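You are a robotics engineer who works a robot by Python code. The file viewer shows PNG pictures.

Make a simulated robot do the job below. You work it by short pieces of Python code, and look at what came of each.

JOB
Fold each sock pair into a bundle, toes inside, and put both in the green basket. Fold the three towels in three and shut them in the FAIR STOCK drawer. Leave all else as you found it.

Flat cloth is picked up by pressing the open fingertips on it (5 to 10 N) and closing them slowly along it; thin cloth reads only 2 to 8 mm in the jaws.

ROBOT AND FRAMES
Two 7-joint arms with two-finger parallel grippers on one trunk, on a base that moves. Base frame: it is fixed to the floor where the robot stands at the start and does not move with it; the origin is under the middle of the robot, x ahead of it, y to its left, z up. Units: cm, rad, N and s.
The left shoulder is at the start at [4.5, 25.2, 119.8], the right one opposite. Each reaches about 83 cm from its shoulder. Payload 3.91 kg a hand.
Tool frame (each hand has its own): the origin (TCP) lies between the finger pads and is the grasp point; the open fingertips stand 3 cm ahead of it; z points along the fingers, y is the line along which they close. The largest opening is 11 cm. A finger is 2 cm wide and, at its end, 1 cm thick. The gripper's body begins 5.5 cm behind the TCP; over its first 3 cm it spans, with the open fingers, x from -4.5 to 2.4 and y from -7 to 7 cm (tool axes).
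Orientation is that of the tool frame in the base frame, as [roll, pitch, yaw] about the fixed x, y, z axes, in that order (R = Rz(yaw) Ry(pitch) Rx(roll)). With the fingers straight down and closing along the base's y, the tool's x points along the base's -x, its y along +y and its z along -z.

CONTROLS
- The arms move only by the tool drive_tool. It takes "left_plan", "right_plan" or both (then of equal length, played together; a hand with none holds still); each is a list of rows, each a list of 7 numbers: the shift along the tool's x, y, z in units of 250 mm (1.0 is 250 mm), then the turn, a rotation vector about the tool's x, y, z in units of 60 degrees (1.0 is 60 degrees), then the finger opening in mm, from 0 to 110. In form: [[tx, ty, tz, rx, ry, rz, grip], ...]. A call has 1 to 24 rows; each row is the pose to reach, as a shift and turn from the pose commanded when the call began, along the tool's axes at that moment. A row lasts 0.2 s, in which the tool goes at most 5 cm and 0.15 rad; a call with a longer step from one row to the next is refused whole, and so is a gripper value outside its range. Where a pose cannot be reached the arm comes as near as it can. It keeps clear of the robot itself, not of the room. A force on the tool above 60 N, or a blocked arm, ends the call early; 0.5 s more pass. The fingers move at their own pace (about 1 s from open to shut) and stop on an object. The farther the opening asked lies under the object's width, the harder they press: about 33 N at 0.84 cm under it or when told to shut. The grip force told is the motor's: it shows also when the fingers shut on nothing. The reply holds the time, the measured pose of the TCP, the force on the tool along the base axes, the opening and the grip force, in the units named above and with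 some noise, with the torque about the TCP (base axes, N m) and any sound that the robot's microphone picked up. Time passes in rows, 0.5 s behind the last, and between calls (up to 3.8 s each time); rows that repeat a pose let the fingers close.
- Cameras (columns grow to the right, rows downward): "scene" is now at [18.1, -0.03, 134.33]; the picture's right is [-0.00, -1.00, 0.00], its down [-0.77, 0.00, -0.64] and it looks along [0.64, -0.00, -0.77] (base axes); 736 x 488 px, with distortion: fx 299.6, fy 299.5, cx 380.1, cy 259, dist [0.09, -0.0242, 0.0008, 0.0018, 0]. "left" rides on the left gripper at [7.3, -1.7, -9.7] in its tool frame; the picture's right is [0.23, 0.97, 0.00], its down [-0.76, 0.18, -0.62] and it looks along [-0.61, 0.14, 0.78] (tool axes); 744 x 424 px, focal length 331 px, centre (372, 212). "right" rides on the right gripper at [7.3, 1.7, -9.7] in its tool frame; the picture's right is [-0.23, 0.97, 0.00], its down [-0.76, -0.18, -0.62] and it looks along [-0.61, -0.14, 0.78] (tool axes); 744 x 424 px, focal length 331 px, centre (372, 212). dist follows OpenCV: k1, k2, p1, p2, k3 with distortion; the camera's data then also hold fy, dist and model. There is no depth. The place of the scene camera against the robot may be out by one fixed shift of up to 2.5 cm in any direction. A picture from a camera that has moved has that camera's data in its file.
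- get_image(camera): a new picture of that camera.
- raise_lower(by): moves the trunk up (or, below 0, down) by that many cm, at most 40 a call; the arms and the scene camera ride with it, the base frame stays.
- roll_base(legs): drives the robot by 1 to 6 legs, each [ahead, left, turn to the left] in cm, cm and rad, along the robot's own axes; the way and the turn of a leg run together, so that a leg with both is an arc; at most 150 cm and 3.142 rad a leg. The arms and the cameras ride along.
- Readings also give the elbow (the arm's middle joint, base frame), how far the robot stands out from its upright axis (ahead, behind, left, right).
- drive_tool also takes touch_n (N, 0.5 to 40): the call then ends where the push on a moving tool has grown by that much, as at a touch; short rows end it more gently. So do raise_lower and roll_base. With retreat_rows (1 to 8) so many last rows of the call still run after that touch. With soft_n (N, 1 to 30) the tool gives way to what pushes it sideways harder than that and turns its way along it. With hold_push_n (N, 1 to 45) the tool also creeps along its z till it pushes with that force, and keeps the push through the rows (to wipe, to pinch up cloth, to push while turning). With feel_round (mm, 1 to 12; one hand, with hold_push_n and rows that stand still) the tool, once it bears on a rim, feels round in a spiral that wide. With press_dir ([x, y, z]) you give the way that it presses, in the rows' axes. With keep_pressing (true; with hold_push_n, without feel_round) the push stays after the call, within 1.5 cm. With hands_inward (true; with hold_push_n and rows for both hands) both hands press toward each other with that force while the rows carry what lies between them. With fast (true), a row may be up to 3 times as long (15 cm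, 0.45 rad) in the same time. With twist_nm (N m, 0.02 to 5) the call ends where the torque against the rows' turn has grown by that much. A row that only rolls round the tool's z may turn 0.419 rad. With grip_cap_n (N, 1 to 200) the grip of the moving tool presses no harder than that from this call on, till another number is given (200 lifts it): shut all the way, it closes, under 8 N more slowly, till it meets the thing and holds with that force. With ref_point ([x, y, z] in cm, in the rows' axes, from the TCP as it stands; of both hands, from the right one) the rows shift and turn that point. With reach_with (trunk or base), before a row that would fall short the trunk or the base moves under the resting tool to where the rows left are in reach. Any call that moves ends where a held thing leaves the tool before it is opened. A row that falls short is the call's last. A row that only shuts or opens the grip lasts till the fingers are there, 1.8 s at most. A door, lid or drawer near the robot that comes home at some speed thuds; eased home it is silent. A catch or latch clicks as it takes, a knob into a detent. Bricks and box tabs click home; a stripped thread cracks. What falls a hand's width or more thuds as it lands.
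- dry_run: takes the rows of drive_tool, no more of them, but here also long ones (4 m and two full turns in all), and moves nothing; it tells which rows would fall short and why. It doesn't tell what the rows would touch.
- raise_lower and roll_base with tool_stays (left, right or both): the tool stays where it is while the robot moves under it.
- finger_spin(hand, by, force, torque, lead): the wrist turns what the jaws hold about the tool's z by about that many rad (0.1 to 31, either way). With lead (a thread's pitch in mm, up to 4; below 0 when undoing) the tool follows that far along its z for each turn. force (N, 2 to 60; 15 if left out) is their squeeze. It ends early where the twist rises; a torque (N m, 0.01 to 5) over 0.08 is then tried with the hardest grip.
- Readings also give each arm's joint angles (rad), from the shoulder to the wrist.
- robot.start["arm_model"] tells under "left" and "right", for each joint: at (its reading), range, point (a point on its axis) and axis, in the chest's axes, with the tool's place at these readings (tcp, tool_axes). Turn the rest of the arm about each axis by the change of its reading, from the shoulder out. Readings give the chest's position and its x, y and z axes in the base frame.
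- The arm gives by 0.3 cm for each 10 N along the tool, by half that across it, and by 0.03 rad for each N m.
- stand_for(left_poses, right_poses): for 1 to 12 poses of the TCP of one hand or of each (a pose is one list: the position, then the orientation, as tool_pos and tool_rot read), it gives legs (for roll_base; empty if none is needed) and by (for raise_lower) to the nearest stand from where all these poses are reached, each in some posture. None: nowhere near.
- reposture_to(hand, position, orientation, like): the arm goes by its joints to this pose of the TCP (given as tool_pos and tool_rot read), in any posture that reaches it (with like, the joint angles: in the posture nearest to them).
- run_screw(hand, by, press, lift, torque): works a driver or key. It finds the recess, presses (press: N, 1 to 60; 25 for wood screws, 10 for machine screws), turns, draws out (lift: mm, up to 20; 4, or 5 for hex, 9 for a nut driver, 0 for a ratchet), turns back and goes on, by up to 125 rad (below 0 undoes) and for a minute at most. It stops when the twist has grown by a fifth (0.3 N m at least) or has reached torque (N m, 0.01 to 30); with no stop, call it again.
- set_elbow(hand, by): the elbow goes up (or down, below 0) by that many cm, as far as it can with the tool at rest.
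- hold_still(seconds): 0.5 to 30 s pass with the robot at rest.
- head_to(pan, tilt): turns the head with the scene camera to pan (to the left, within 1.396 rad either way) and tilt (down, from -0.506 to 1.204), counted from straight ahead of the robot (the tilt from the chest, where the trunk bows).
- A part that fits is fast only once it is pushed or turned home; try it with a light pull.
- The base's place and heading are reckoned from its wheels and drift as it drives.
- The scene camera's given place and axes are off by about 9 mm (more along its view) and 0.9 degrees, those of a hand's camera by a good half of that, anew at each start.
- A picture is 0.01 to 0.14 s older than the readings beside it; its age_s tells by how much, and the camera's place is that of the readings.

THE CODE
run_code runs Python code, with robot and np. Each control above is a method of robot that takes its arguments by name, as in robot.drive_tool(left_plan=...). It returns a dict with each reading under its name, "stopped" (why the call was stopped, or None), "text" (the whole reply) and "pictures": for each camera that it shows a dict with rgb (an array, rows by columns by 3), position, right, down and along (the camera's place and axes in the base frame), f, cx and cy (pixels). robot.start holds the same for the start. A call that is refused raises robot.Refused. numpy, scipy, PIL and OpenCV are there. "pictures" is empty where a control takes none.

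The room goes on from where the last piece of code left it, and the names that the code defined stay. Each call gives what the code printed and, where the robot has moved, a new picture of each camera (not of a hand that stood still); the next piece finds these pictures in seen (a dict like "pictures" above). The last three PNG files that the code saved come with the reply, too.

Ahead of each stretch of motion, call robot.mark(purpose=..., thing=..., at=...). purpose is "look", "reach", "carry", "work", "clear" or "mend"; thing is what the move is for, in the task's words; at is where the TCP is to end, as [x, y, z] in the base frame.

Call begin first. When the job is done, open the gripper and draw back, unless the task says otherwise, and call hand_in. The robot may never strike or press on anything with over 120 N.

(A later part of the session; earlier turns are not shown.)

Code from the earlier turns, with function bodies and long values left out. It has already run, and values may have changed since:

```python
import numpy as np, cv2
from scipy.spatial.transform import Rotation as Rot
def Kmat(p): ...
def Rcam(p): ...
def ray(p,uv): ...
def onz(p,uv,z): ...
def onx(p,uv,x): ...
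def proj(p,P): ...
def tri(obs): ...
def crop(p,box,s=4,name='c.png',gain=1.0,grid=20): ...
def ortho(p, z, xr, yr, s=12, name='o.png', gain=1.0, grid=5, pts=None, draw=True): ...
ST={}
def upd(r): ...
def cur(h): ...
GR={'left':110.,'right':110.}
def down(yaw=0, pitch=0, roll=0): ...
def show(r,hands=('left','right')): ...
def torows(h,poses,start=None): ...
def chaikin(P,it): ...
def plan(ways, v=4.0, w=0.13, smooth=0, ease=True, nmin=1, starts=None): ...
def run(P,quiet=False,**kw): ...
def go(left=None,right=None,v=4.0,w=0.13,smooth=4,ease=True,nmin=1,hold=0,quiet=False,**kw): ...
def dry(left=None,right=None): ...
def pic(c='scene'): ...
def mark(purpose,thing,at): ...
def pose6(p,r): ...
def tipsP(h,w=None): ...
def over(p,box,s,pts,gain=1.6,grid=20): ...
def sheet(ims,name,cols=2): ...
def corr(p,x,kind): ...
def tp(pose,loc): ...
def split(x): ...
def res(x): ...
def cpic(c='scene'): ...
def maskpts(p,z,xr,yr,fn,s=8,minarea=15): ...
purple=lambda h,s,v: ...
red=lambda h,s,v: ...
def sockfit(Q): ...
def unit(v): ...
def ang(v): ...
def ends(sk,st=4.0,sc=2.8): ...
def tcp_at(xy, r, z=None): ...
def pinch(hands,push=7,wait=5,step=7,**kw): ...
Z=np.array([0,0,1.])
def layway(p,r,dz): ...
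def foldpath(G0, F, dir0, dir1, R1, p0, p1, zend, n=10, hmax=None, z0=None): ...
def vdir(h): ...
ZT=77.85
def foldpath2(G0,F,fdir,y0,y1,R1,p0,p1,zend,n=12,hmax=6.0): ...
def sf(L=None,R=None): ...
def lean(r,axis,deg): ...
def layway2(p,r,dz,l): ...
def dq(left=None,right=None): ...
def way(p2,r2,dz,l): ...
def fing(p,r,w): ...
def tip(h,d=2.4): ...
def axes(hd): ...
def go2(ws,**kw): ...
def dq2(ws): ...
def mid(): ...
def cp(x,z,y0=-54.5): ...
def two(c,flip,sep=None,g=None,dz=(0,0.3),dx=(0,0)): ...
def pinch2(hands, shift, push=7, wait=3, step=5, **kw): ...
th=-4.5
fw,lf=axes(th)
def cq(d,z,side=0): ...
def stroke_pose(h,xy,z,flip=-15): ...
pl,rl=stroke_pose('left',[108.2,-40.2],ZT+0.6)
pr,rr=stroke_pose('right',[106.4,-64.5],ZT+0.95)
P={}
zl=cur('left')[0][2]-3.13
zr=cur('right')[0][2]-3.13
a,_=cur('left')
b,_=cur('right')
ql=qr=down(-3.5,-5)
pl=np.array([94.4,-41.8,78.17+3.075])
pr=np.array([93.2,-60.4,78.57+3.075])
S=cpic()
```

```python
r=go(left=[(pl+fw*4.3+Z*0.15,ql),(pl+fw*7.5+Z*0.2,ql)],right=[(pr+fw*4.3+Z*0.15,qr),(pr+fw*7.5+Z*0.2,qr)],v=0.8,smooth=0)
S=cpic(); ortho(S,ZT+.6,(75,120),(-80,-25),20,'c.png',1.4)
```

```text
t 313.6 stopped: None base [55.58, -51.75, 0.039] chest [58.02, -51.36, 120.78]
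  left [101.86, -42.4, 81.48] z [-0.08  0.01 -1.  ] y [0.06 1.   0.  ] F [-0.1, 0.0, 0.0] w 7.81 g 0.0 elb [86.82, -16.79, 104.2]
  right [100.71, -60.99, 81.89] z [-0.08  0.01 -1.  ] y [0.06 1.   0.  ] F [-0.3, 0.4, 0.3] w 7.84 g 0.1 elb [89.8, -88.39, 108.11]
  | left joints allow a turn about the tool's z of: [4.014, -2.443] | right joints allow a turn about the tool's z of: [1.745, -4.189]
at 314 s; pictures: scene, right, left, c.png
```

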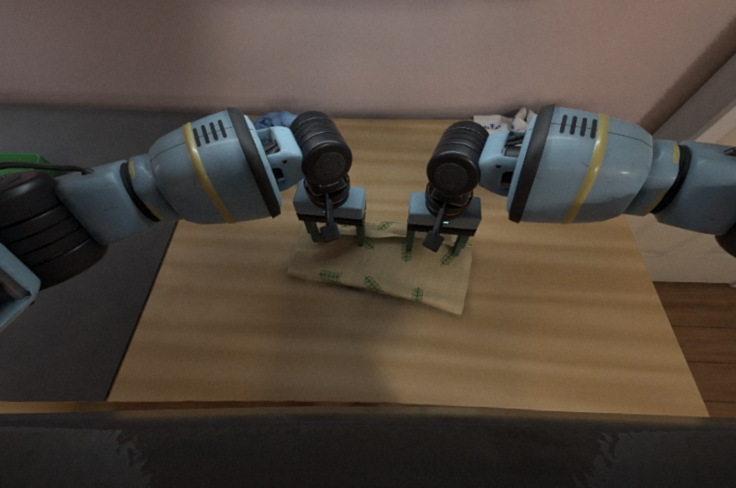

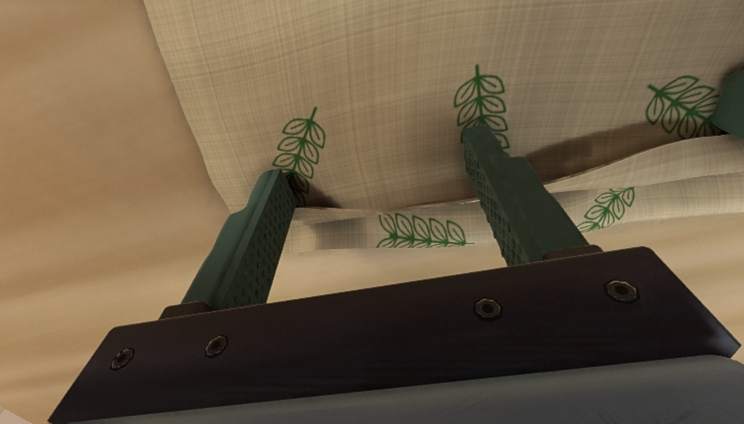

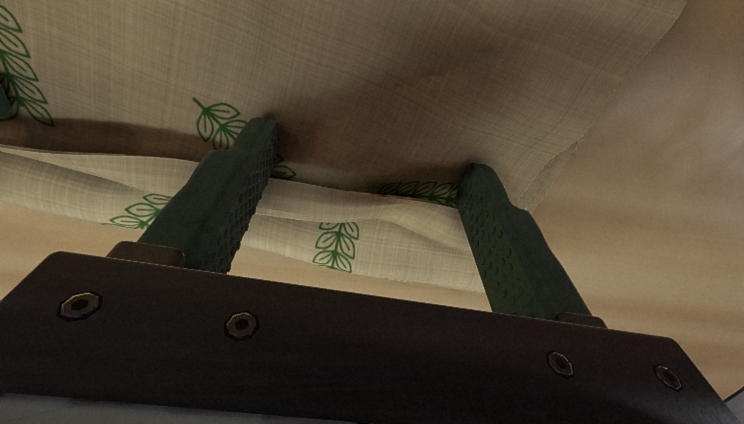

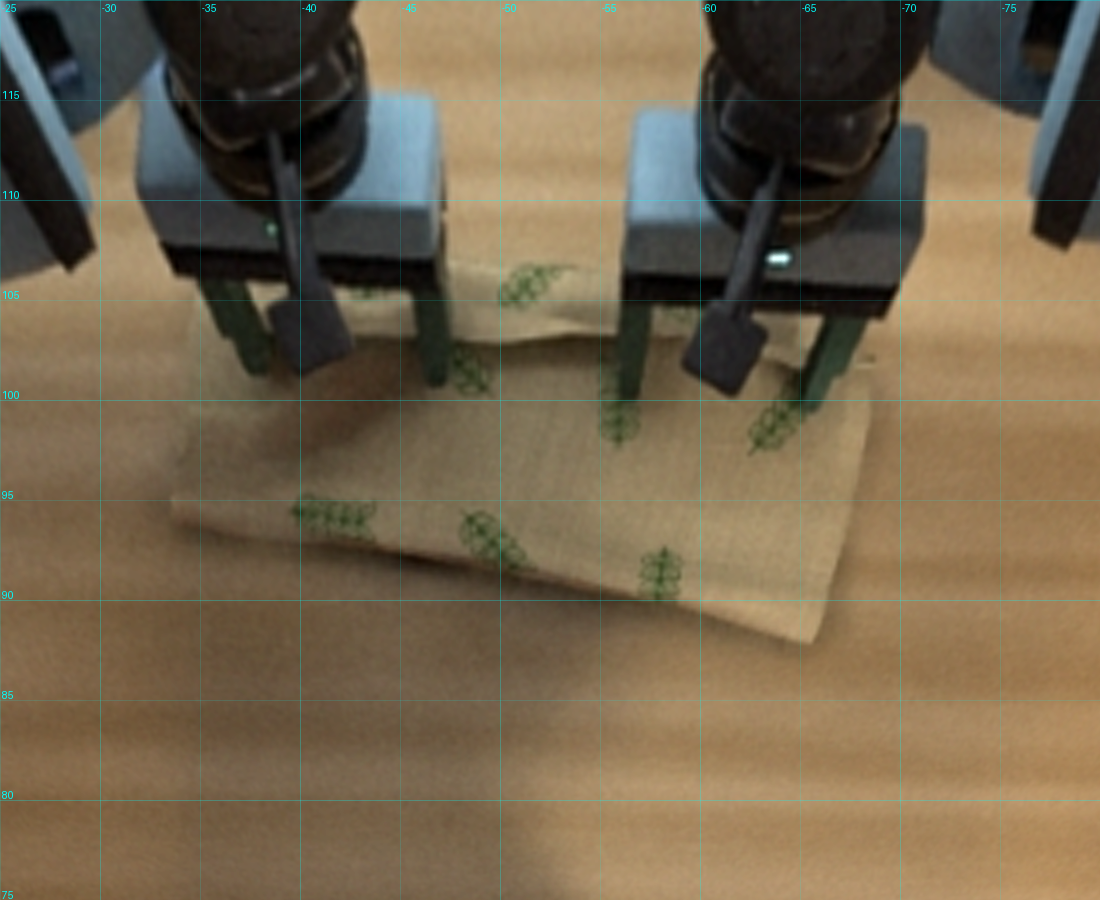

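```python
a,_=cur('left'); b,_=cur('right')
r=go(left=[(a+fw*1.0+Z*0.55,ql),(a+fw*3.0+Z*0.9,ql)],right=[(b+fw*1.0+Z*0.1,qr),(b+fw*3.0+Z*0.2,qr)],v=0.7,smooth=0)
S=cpic(); ortho(S,ZT+.6,(75,120),(-80,-25),20,'c.png',1.4)
```

```text
t 315.3 stopped: None base [55.58, -51.75, 0.039] chest [58.01, -51.36, 120.78]
  left [104.84, -42.65, 82.36] z [-0.09  0.01 -1.  ] y [ 0.06  1.   -0.  ] F [0.0, 0.0, -0.1] w 7.81 g 0.1 elb [87.8, -18.49, 105.01]
  right [103.63, -61.23, 82.04] z [-0.08  0.01 -1.  ] y [0.06 1.   0.  ] F [0.3, -0.1, 0.1] w 7.84 g 0.0 elb [90.2, -87.31, 108.3]
  | left joints allow a turn about the tool's z of: [3.84, -2.793] | right joints allow a turn about the tool's z of: [2.269, -4.189]
at 315 s; pictures: scene, right, left, c.png
```

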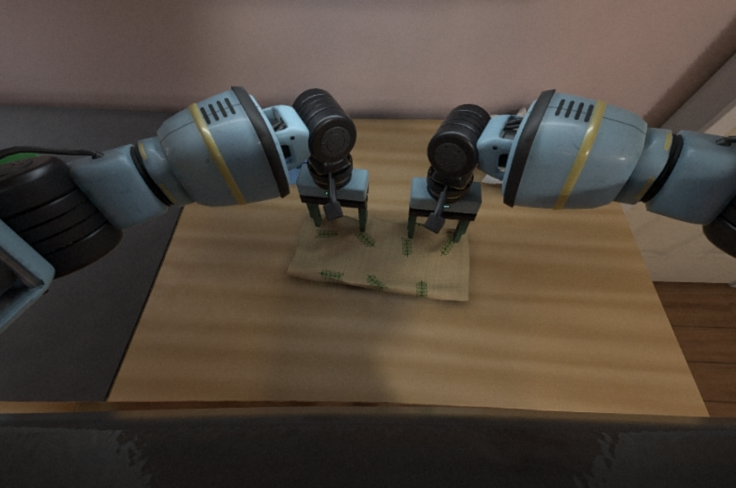

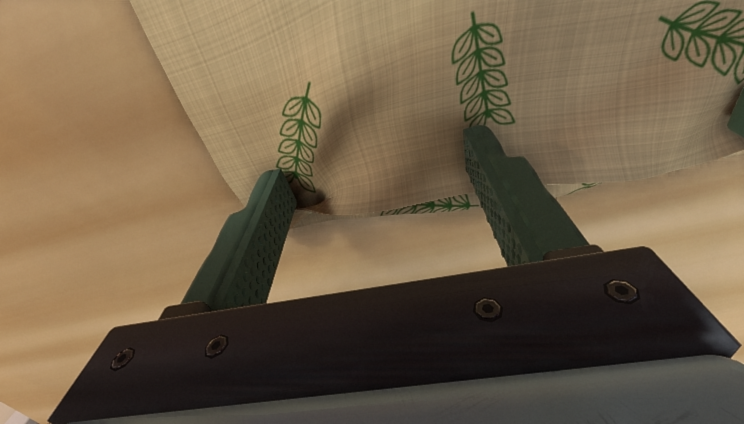

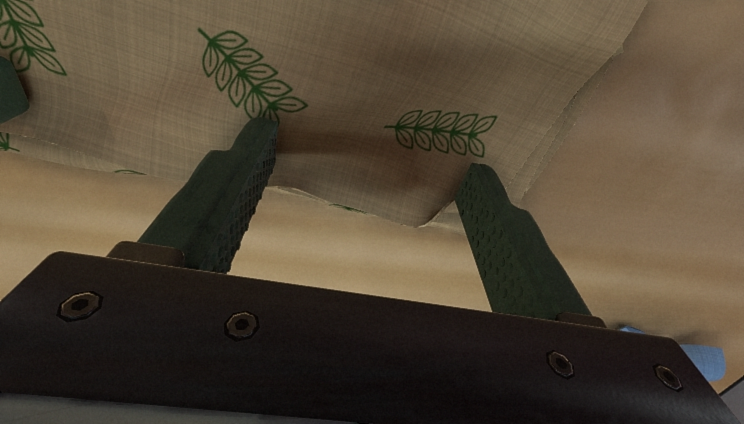

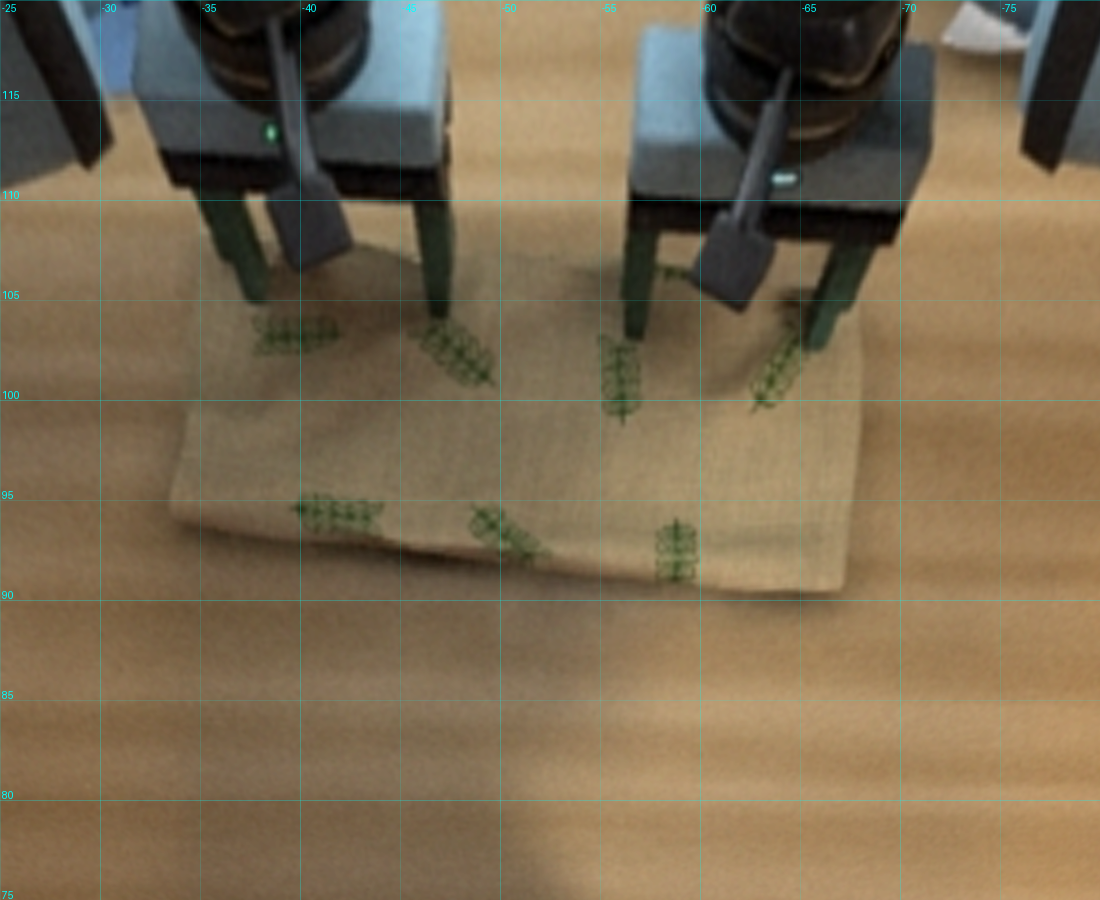

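```python
a,_=cur('left'); b,_=cur('right')
mark('reach','beige towel',[100,-31,88])
r=go(left=[(a+fw*1.5+Z*0.9,ql),(a+fw*1.5+Z*4,ql),([100,-30,88],down(-4,0),56)],right=[(b+fw*1.5+Z*0.9,qr),(b+fw*1.5+Z*4,qr),([97.5,-72,88],down(-4,0),56)],v=2.5,smooth=1.5)
S=cpic(); ortho(S,ZT+.6,(80,118),(-78,-25),24,'c.png',1.4)
```

```text
t 317.7 stopped: None base [55.58, -51.75, 0.039] chest [58.06, -51.35, 120.7]
  left [99.98, -29.92, 87.96] z [-0. -0. -1.] y [ 0.07  1.   -0.  ] F [-0.1, 0.1, 0.0] w 5.52 g 0.1 elb [81.79, -5.0, 107.91]
  right [97.49, -71.94, 88.05] z [-0.01 -0.   -1.  ] y [ 0.07  1.   -0.  ] F [0.1, 0.4, 0.7] w 5.54 g 0.0 elb [84.3, -99.2, 112.69]
  | left joints allow a turn about the tool's z of: [4.014, -2.094] | right joints allow a turn about the tool's z of: [1.745, -4.363]
at 318 s; pictures: scene, right, left, c.png
```

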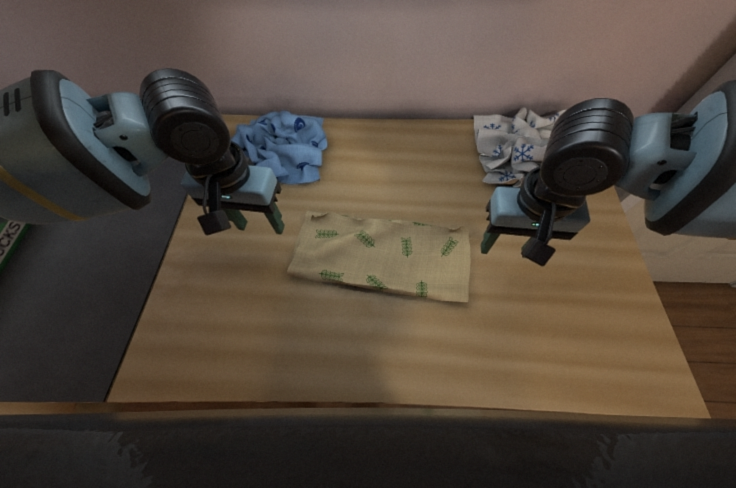

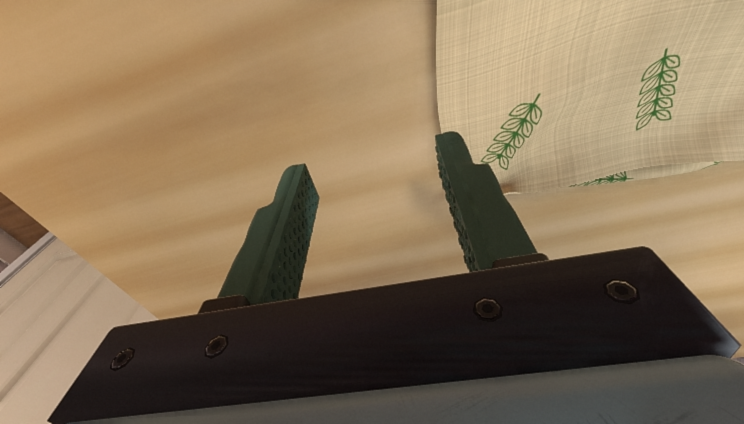

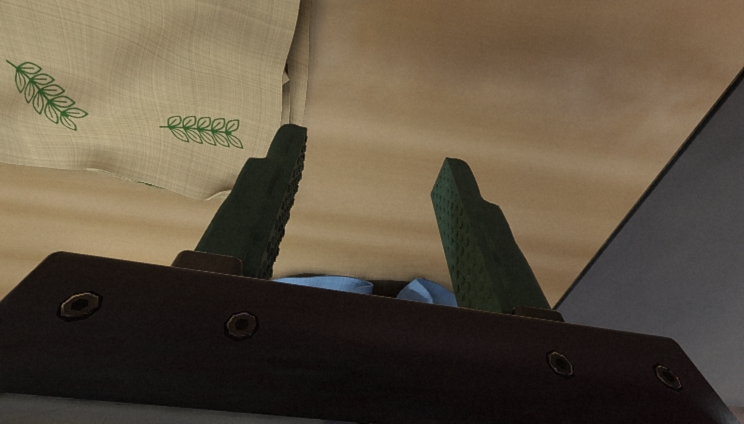

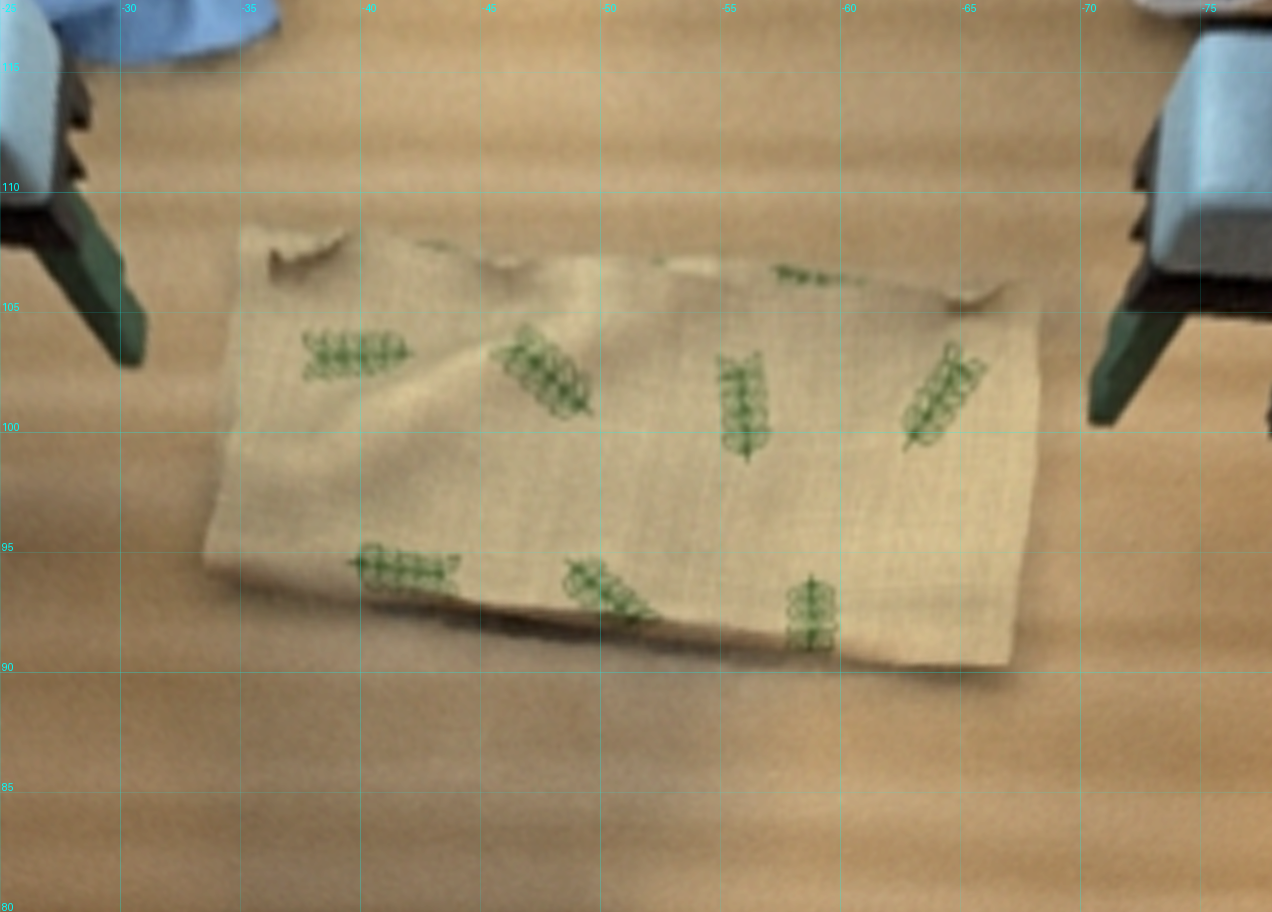

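```python
th=-5.7; fw,lf=axes(th)
EL=np.array([101.3,-34.3]); ER=np.array([98.2,-67.9])
rl=rr=down(th,3)
pl=tcp_at(EL-lf[:2]*4.2,rl); pr=tcp_at(ER+lf[:2]*3.9,rr)
mark('reach','beige towel',pl)
r=go(left=[(pl+Z*3.5,rl,50),(pl+Z*0.8,rl,50)],right=[(pr+Z*3.5,rr,50),(pr+Z*1.1,rr,50)],v=2.5,smooth=2,quiet=True)
r=pinch2(['left','right'],{'left':-lf*2.0,'right':lf*2.0},push=7,wait=4,step=5,grip_cap_n=15)
Q0={'left':cur('left')[1],'right':cur('right')[1]}; c0=mid(); SEP=float(np.linalg.norm((tip('left')-tip('right'))[:2])); print(c0,SEP)
Lq,Rq=cpic('left'),cpic('right')
sheet([crop(Lq,(170,0,570,280),2.1,'tmp.bmp',1.2),crop(Rq,(170,0,570,280),2.1,'tmp.bmp',1.2)],'c.png')
```

```text
t 323.1 stopped: None base [55.58, -51.75, 0.039] chest [57.99, -51.36, 120.72]
  left [100.62, -40.4, 81.08] z [ 0.05 -0.   -1.  ] y [0.1  0.99 0.  ] F [-0.4, 1.4, 6.2] w 0.28 g 14.0 elb [85.0, -13.49, 103.41]
  right [98.72, -62.04, 81.5] z [ 0.06 -0.01 -1.  ] y [0.1 1.  0. ] F [-0.8, -1.4, 7.5] w 0.62 g 1.6 elb [88.59, -90.61, 107.7]
  | left joints allow a turn about the tool's z of: [4.189, -2.793] | right joints allow a turn about the tool's z of: [2.618, -4.712]
[ 99.8  -51.23  78.89] 21.730578822649488
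at 324 s; pictures: scene, right, left, c.png
```

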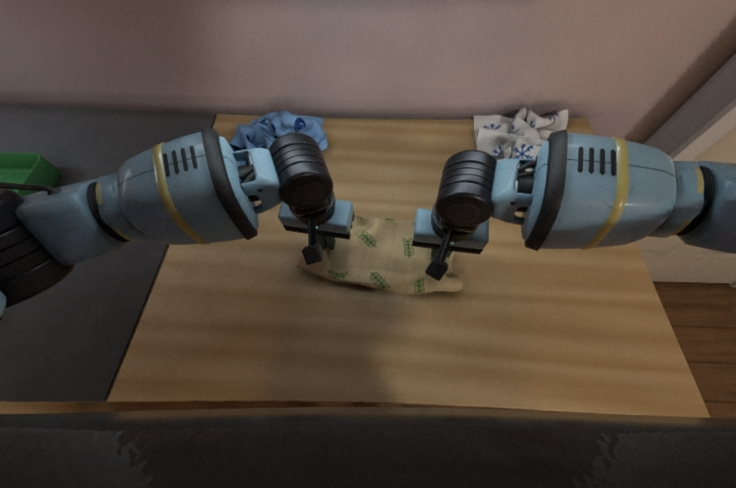

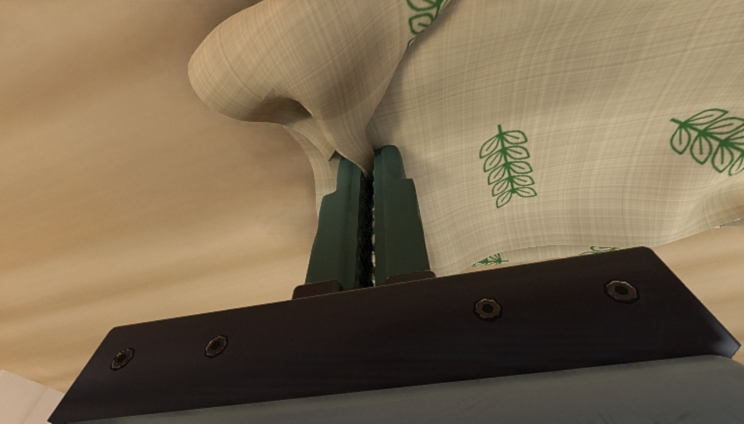

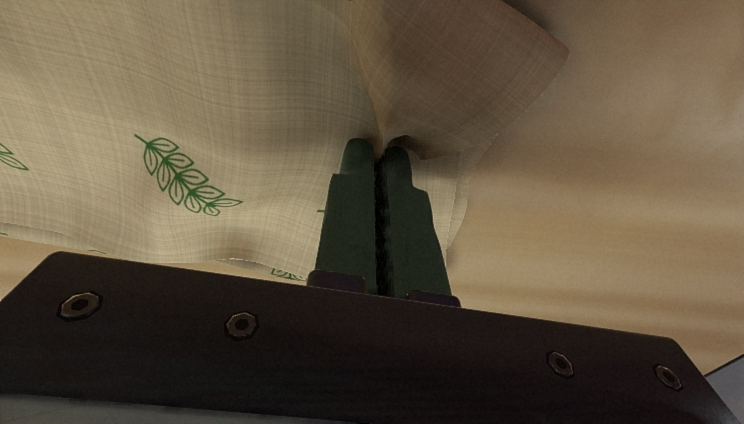

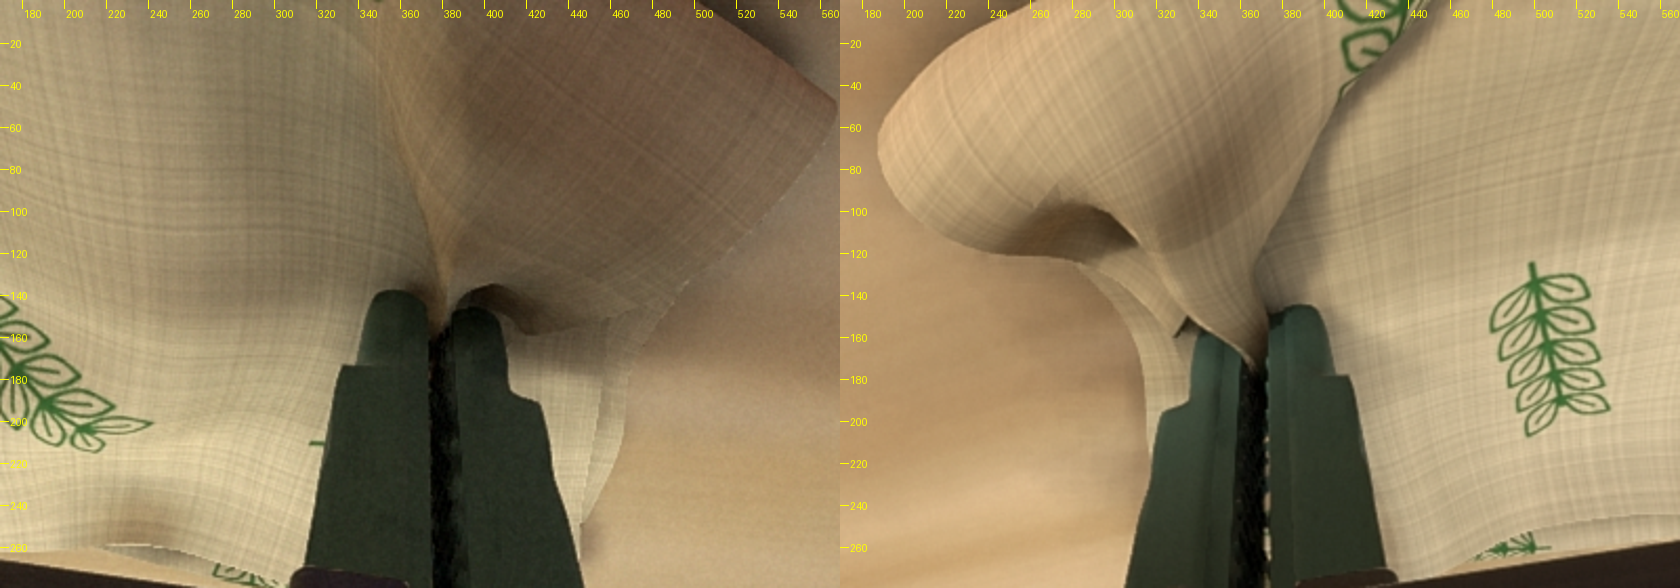

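```python
def spread(hands,shift,g1,push=4,step=8,**kw):
    n=max(int(np.ceil(g1/step)),2); P={}
    for h in hands:
        p,r=cur(h); gs=np.linspace(14,g1,n)
        P[h]=[(p+np.array(shift[h])*g/g1,r,float(g)) for g in gs]
    return run(P,hold_push_n=push,**kw)
mark('mend','beige towel',pl)
r=spread(['left'],{'left':lf*2.0},50,push=5,grip_cap_n=200)
p,q=cur('left')
rl=down(th,2,-3.5)
print(rl.as_matrix()[:,1])
pl=tcp_at(EL-lf[:2]*2.6,rl)
r=go(left=[(p+Z*1.8,None,52),(pl+Z*2.2,rl,64)],v=1.5,smooth=1)
Lq=cpic('left'); over(Lq,(170,0,570,280),3,proj(Lq,fing(pl,rl,6.4)),1.3,50).save('c.png')
```

```text
t 325.2 stopped: None base [55.58, -51.75, 0.039] chest [57.99, -51.38, 120.72]
  left [100.77, -38.63, 81.11] z [ 0.05 -0.01 -1.  ] y [ 0.1   0.99 -0.  ] F [-0.4, -1.5, 4.2] w 4.98 g 0.0 elb [84.41, -12.12, 103.7]
  | left joints allow a turn about the tool's z of: [4.189, -2.793]
[ 0.1   0.99 -0.06]
t 326.5 stopped: None base [55.58, -51.74, 0.039] chest [58.01, -51.37, 120.72]
  left [100.95, -36.57, 82.91] z [ 0.04 -0.06 -1.  ] y [ 0.1   0.99 -0.06] F [0.0, 0.0, 0.0] w 6.41 g 0.0 elb [83.5, -9.69, 104.5]
  | left joints allow a turn about the tool's z of: [4.014, -2.618]
at 327 s; pictures: scene, left, c.png
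```

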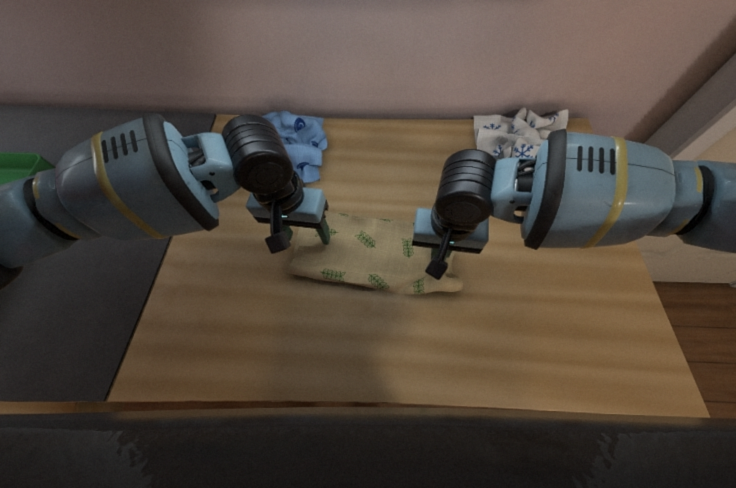

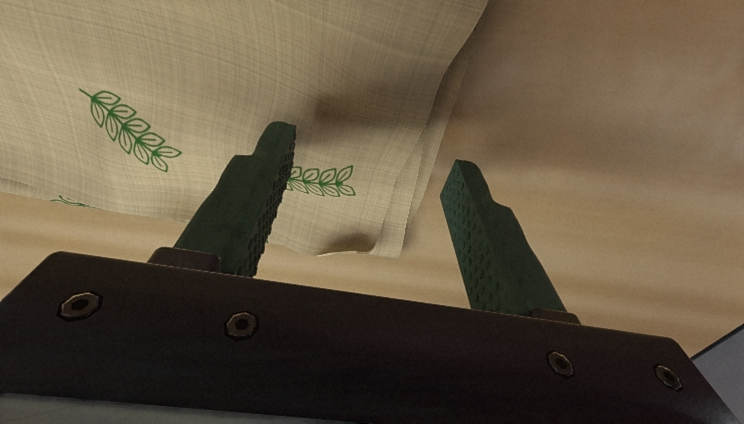

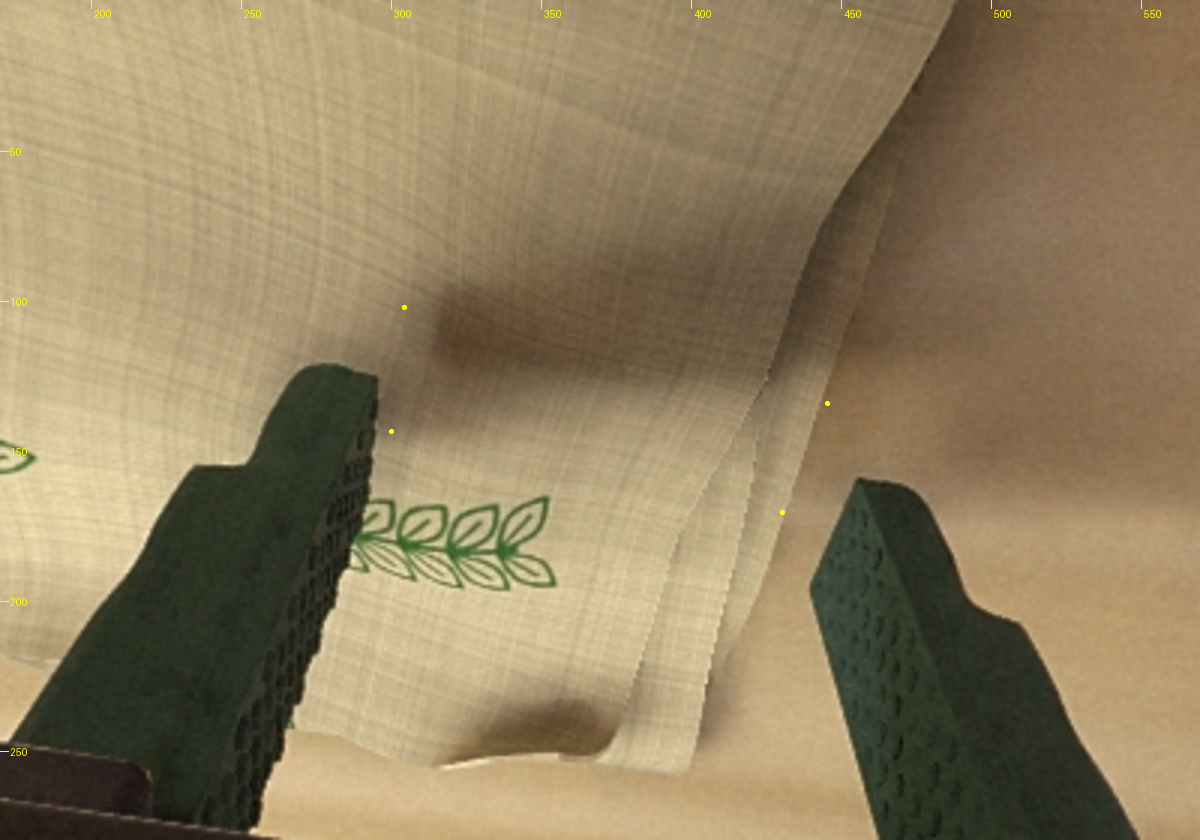

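```python
def pinch3(hands,shift,roll,push=7,wait=3,step=5,**kw):
    # as pinch2, and the hand also rolls by roll[h] degrees about its x axis through the fingertips while closing
    n=max(int(np.ceil((GR[h]-14)/step)) for h in hands); P={}
    for h in hands:
        p,r=cur(h); g0=GR[h]; gs=list(np.linspace(g0,14,n+1)[1:])+[0.,0.]; tp_=p+r.apply([0,0,3]); rows=[(p,r,g0)]*wait
        for g in gs:
            f=1-g/g0; q=r*Rot.from_rotvec([np.radians(roll[h])*f*f,0,0])
            rows.append((tp_+np.array(shift[h])*f-q.apply([0,0,3]),q,float(g)))
        P[h]=rows
    return run(P,hold_push_n=push,**kw)
rl=down(th,2,-2.8); pl=tcp_at(EL-lf[:2]*2.3,rl)
print((rl*Rot.from_rotvec([np.radians(3),0,0])).as_matrix()[:,1])
r=go(left=[(pl+Z*0.6,rl,64)],v=1.5,quiet=True)
r=pinch3(['left'],{'left':-lf*2.8},{'left':3.0},push=8,wait=4,step=6,grip_cap_n=15)
Lq=cpic('left'); crop(Lq,(170,0,570,280),3,'c.png',1.3,50)
```

```text
[ 0.1   0.99 -0.1 ]
t 331.0 stopped: None base [55.58, -51.75, 0.039] chest [57.99, -51.36, 120.72]
  left [100.78, -39.04, 80.97] z [ 0.02 -0.1  -0.99] y [ 0.1   0.99 -0.1 ] F [0.3, 1.2, 5.7] w 1.62 g 8.4 elb [83.6, -11.4, 102.99]
  | left joints allow a turn about the tool's z of: [4.014, -2.793]
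at 331 s; pictures: scene, left, c.png
```

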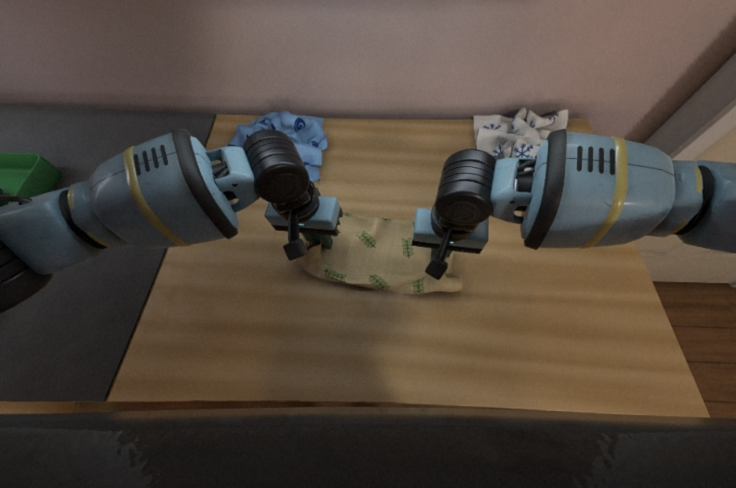

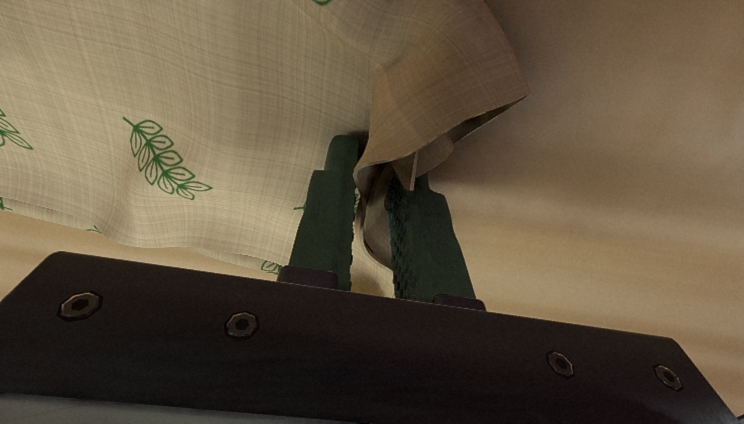

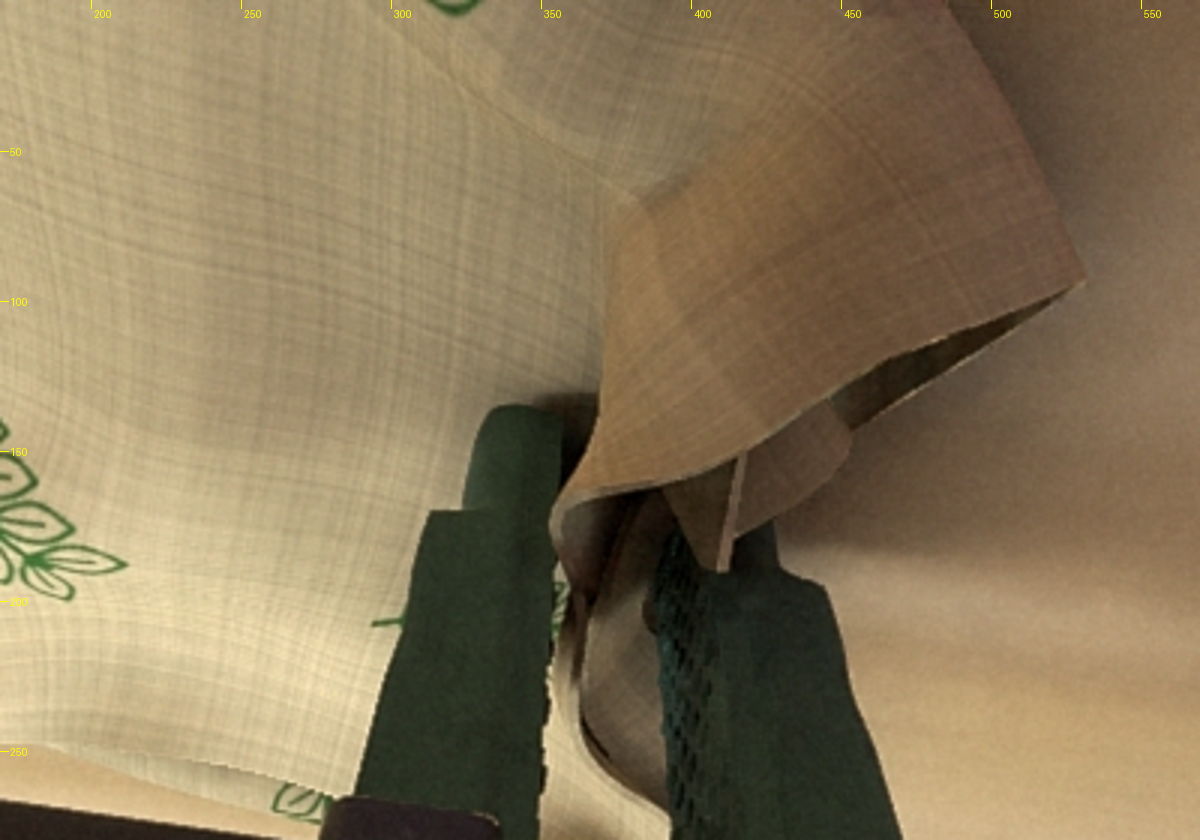

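```python
a,qa=cur('left'); b,qb=cur('right')
mark('carry','beige towel',[92,-40,96])
r=go(left=[(a+Z*0.35,qa,0)],right=[(b+Z*0.3,qb,0)],hold=3,grip_cap_n=20)
Q0={'left':cur('left')[1],'right':cur('right')[1]}; c0=mid(); SEP=float(np.linalg.norm((tip('left')-tip('right'))[:2])); print(c0,SEP)
if ST['left_width']>0.3 and ST['right_width']>0.3:
    r=go2([two(c0+Z*9-fw*1,0,SEP-0.3)],v=2)
S=cpic(); crop(S,(220,130,560,350),4,'c.png',1.3)
```

```text
t 332.3 stopped: None base [55.58, -51.75, 0.039] chest [57.99, -51.36, 120.72]
  left [100.79, -39.09, 81.4] z [ 0.03 -0.11 -0.99] y [ 0.1   0.99 -0.1 ] F [-1.3, 0.9, 8.4] w 0.98 g 17.7 elb [83.6, -11.3, 103.1]
  right [98.71, -62.07, 81.63] z [ 0.06 -0.01 -1.  ] y [ 0.1   0.99 -0.  ] F [0.7, 0.3, 0.5] w 0.39 g 19.4 elb [88.6, -90.49, 107.69]
  | left joints allow a turn about the tool's z of: [4.014, -2.793] | right joints allow a turn about the tool's z of: [2.618, -4.712]
[ 99.85 -50.72  79.12] 22.833307167177026
t 334.0 stopped: None base [55.58, -51.75, 0.039] chest [58.01, -51.34, 120.79]
  left [99.91, -39.08, 90.19] z [ 0.02 -0.11 -0.99] y [ 0.1   0.99 -0.11] F [0.0, -0.3, -0.4] w 0.56 g 19.7 elb [84.71, -10.08, 106.2]
  right [97.58, -61.83, 90.81] z [ 0.06 -0.01 -1.  ] y [ 0.1   0.99 -0.  ] F [0.2, 0.7, -0.2] w 0.39 g 19.5 elb [89.5, -91.68, 111.88]
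  | left joints allow a turn about the tool's z of: [4.014, -2.094] | right joints allow a turn about the tool's z of: [1.745, -4.538]
at 334 s; pictures: scene, right, left, c.png
```

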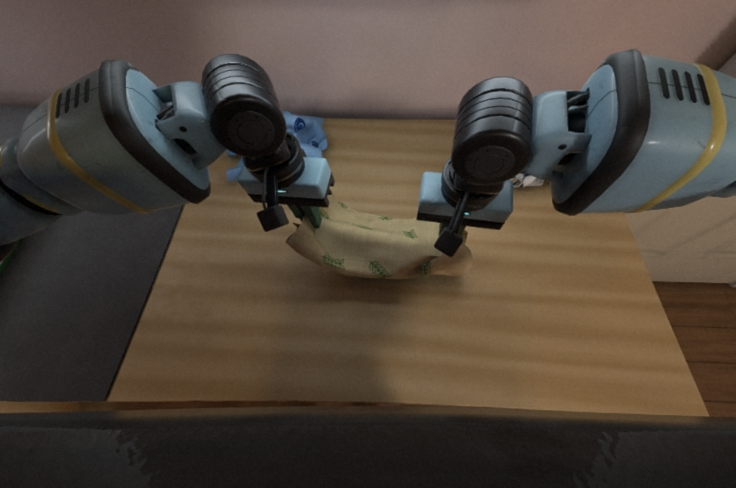

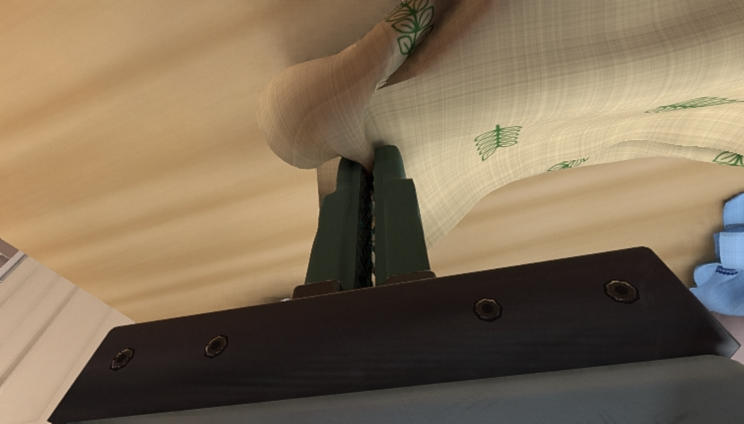

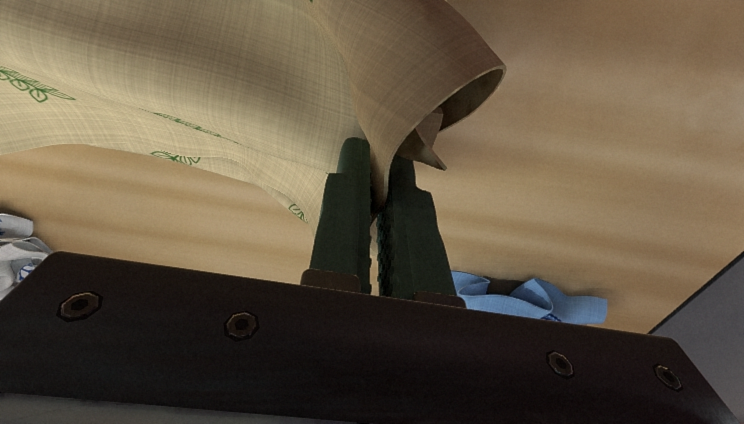

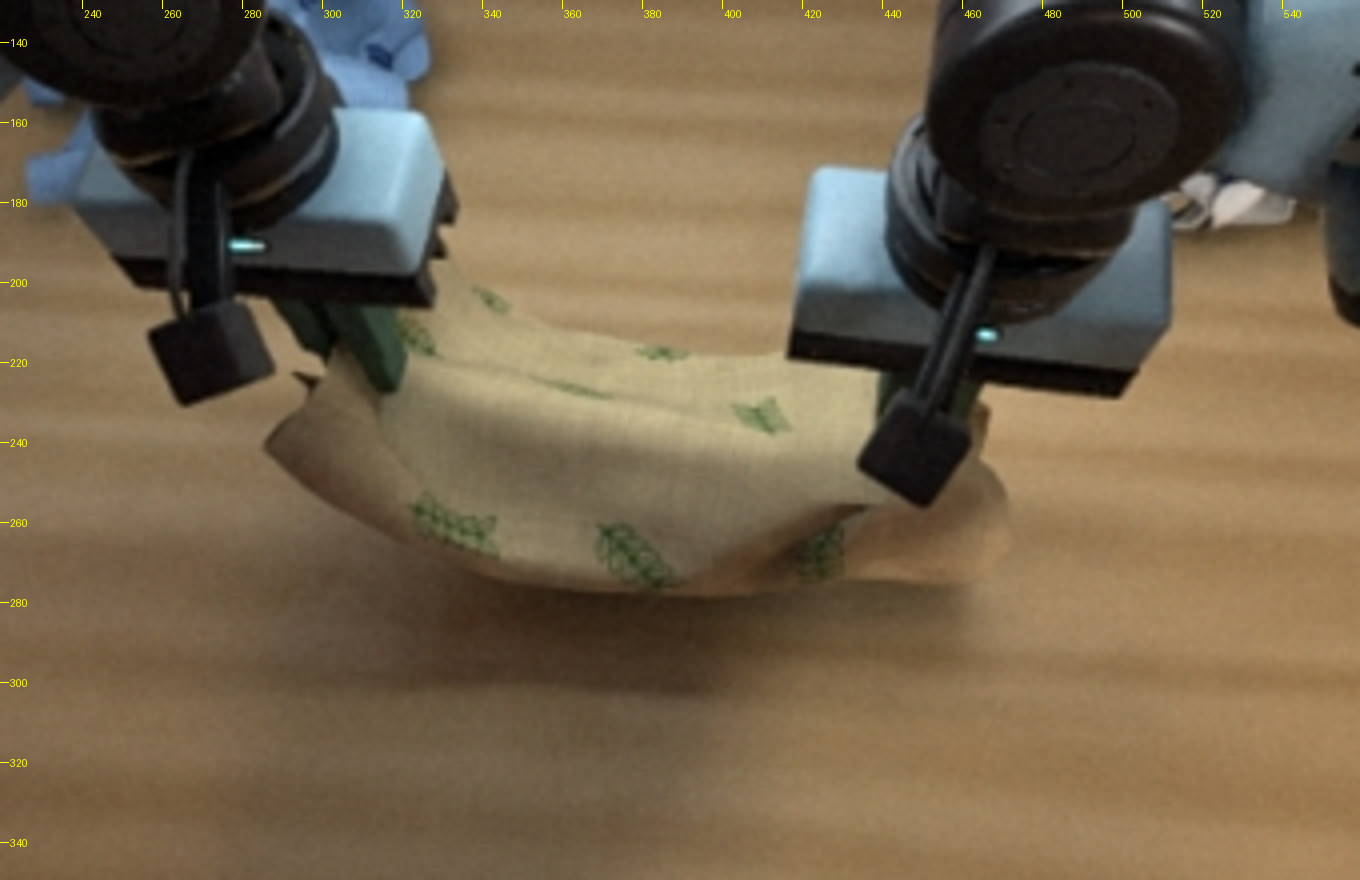

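```python
mark('carry','beige towel',[64,31,90])
r=upd(robot.roll_base(legs=[[-35,15,0],[1.5,52,0]])); show(r); print(r['stands out'])
S=cpic(); ortho(S,74.5,(30,90),(-20,60),15,'c.png',1.7)
```

```text
t 341.1 stopped: None base [21.47, 11.77, 0.024] chest [23.66, 11.8, 120.79]
  left [65.79, 23.27, 90.12] z [ 0.02 -0.11 -0.99] y [ 0.12  0.99 -0.11] F [0.0, -0.3, -0.2] w 0.56 g 19.4 elb [51.09, 52.51, 106.2]
  right [63.06, 0.57, 90.77] z [ 0.05 -0.01 -1.  ] y [ 0.12  0.99 -0.  ] F [0.3, 0.9, 0.0] w 0.39 g 19.2 elb [54.39, -29.09, 111.91]
[49.0, 28.0, 47.0, 48.0]
at 341 s; pictures: scene, right, left, c.png
```

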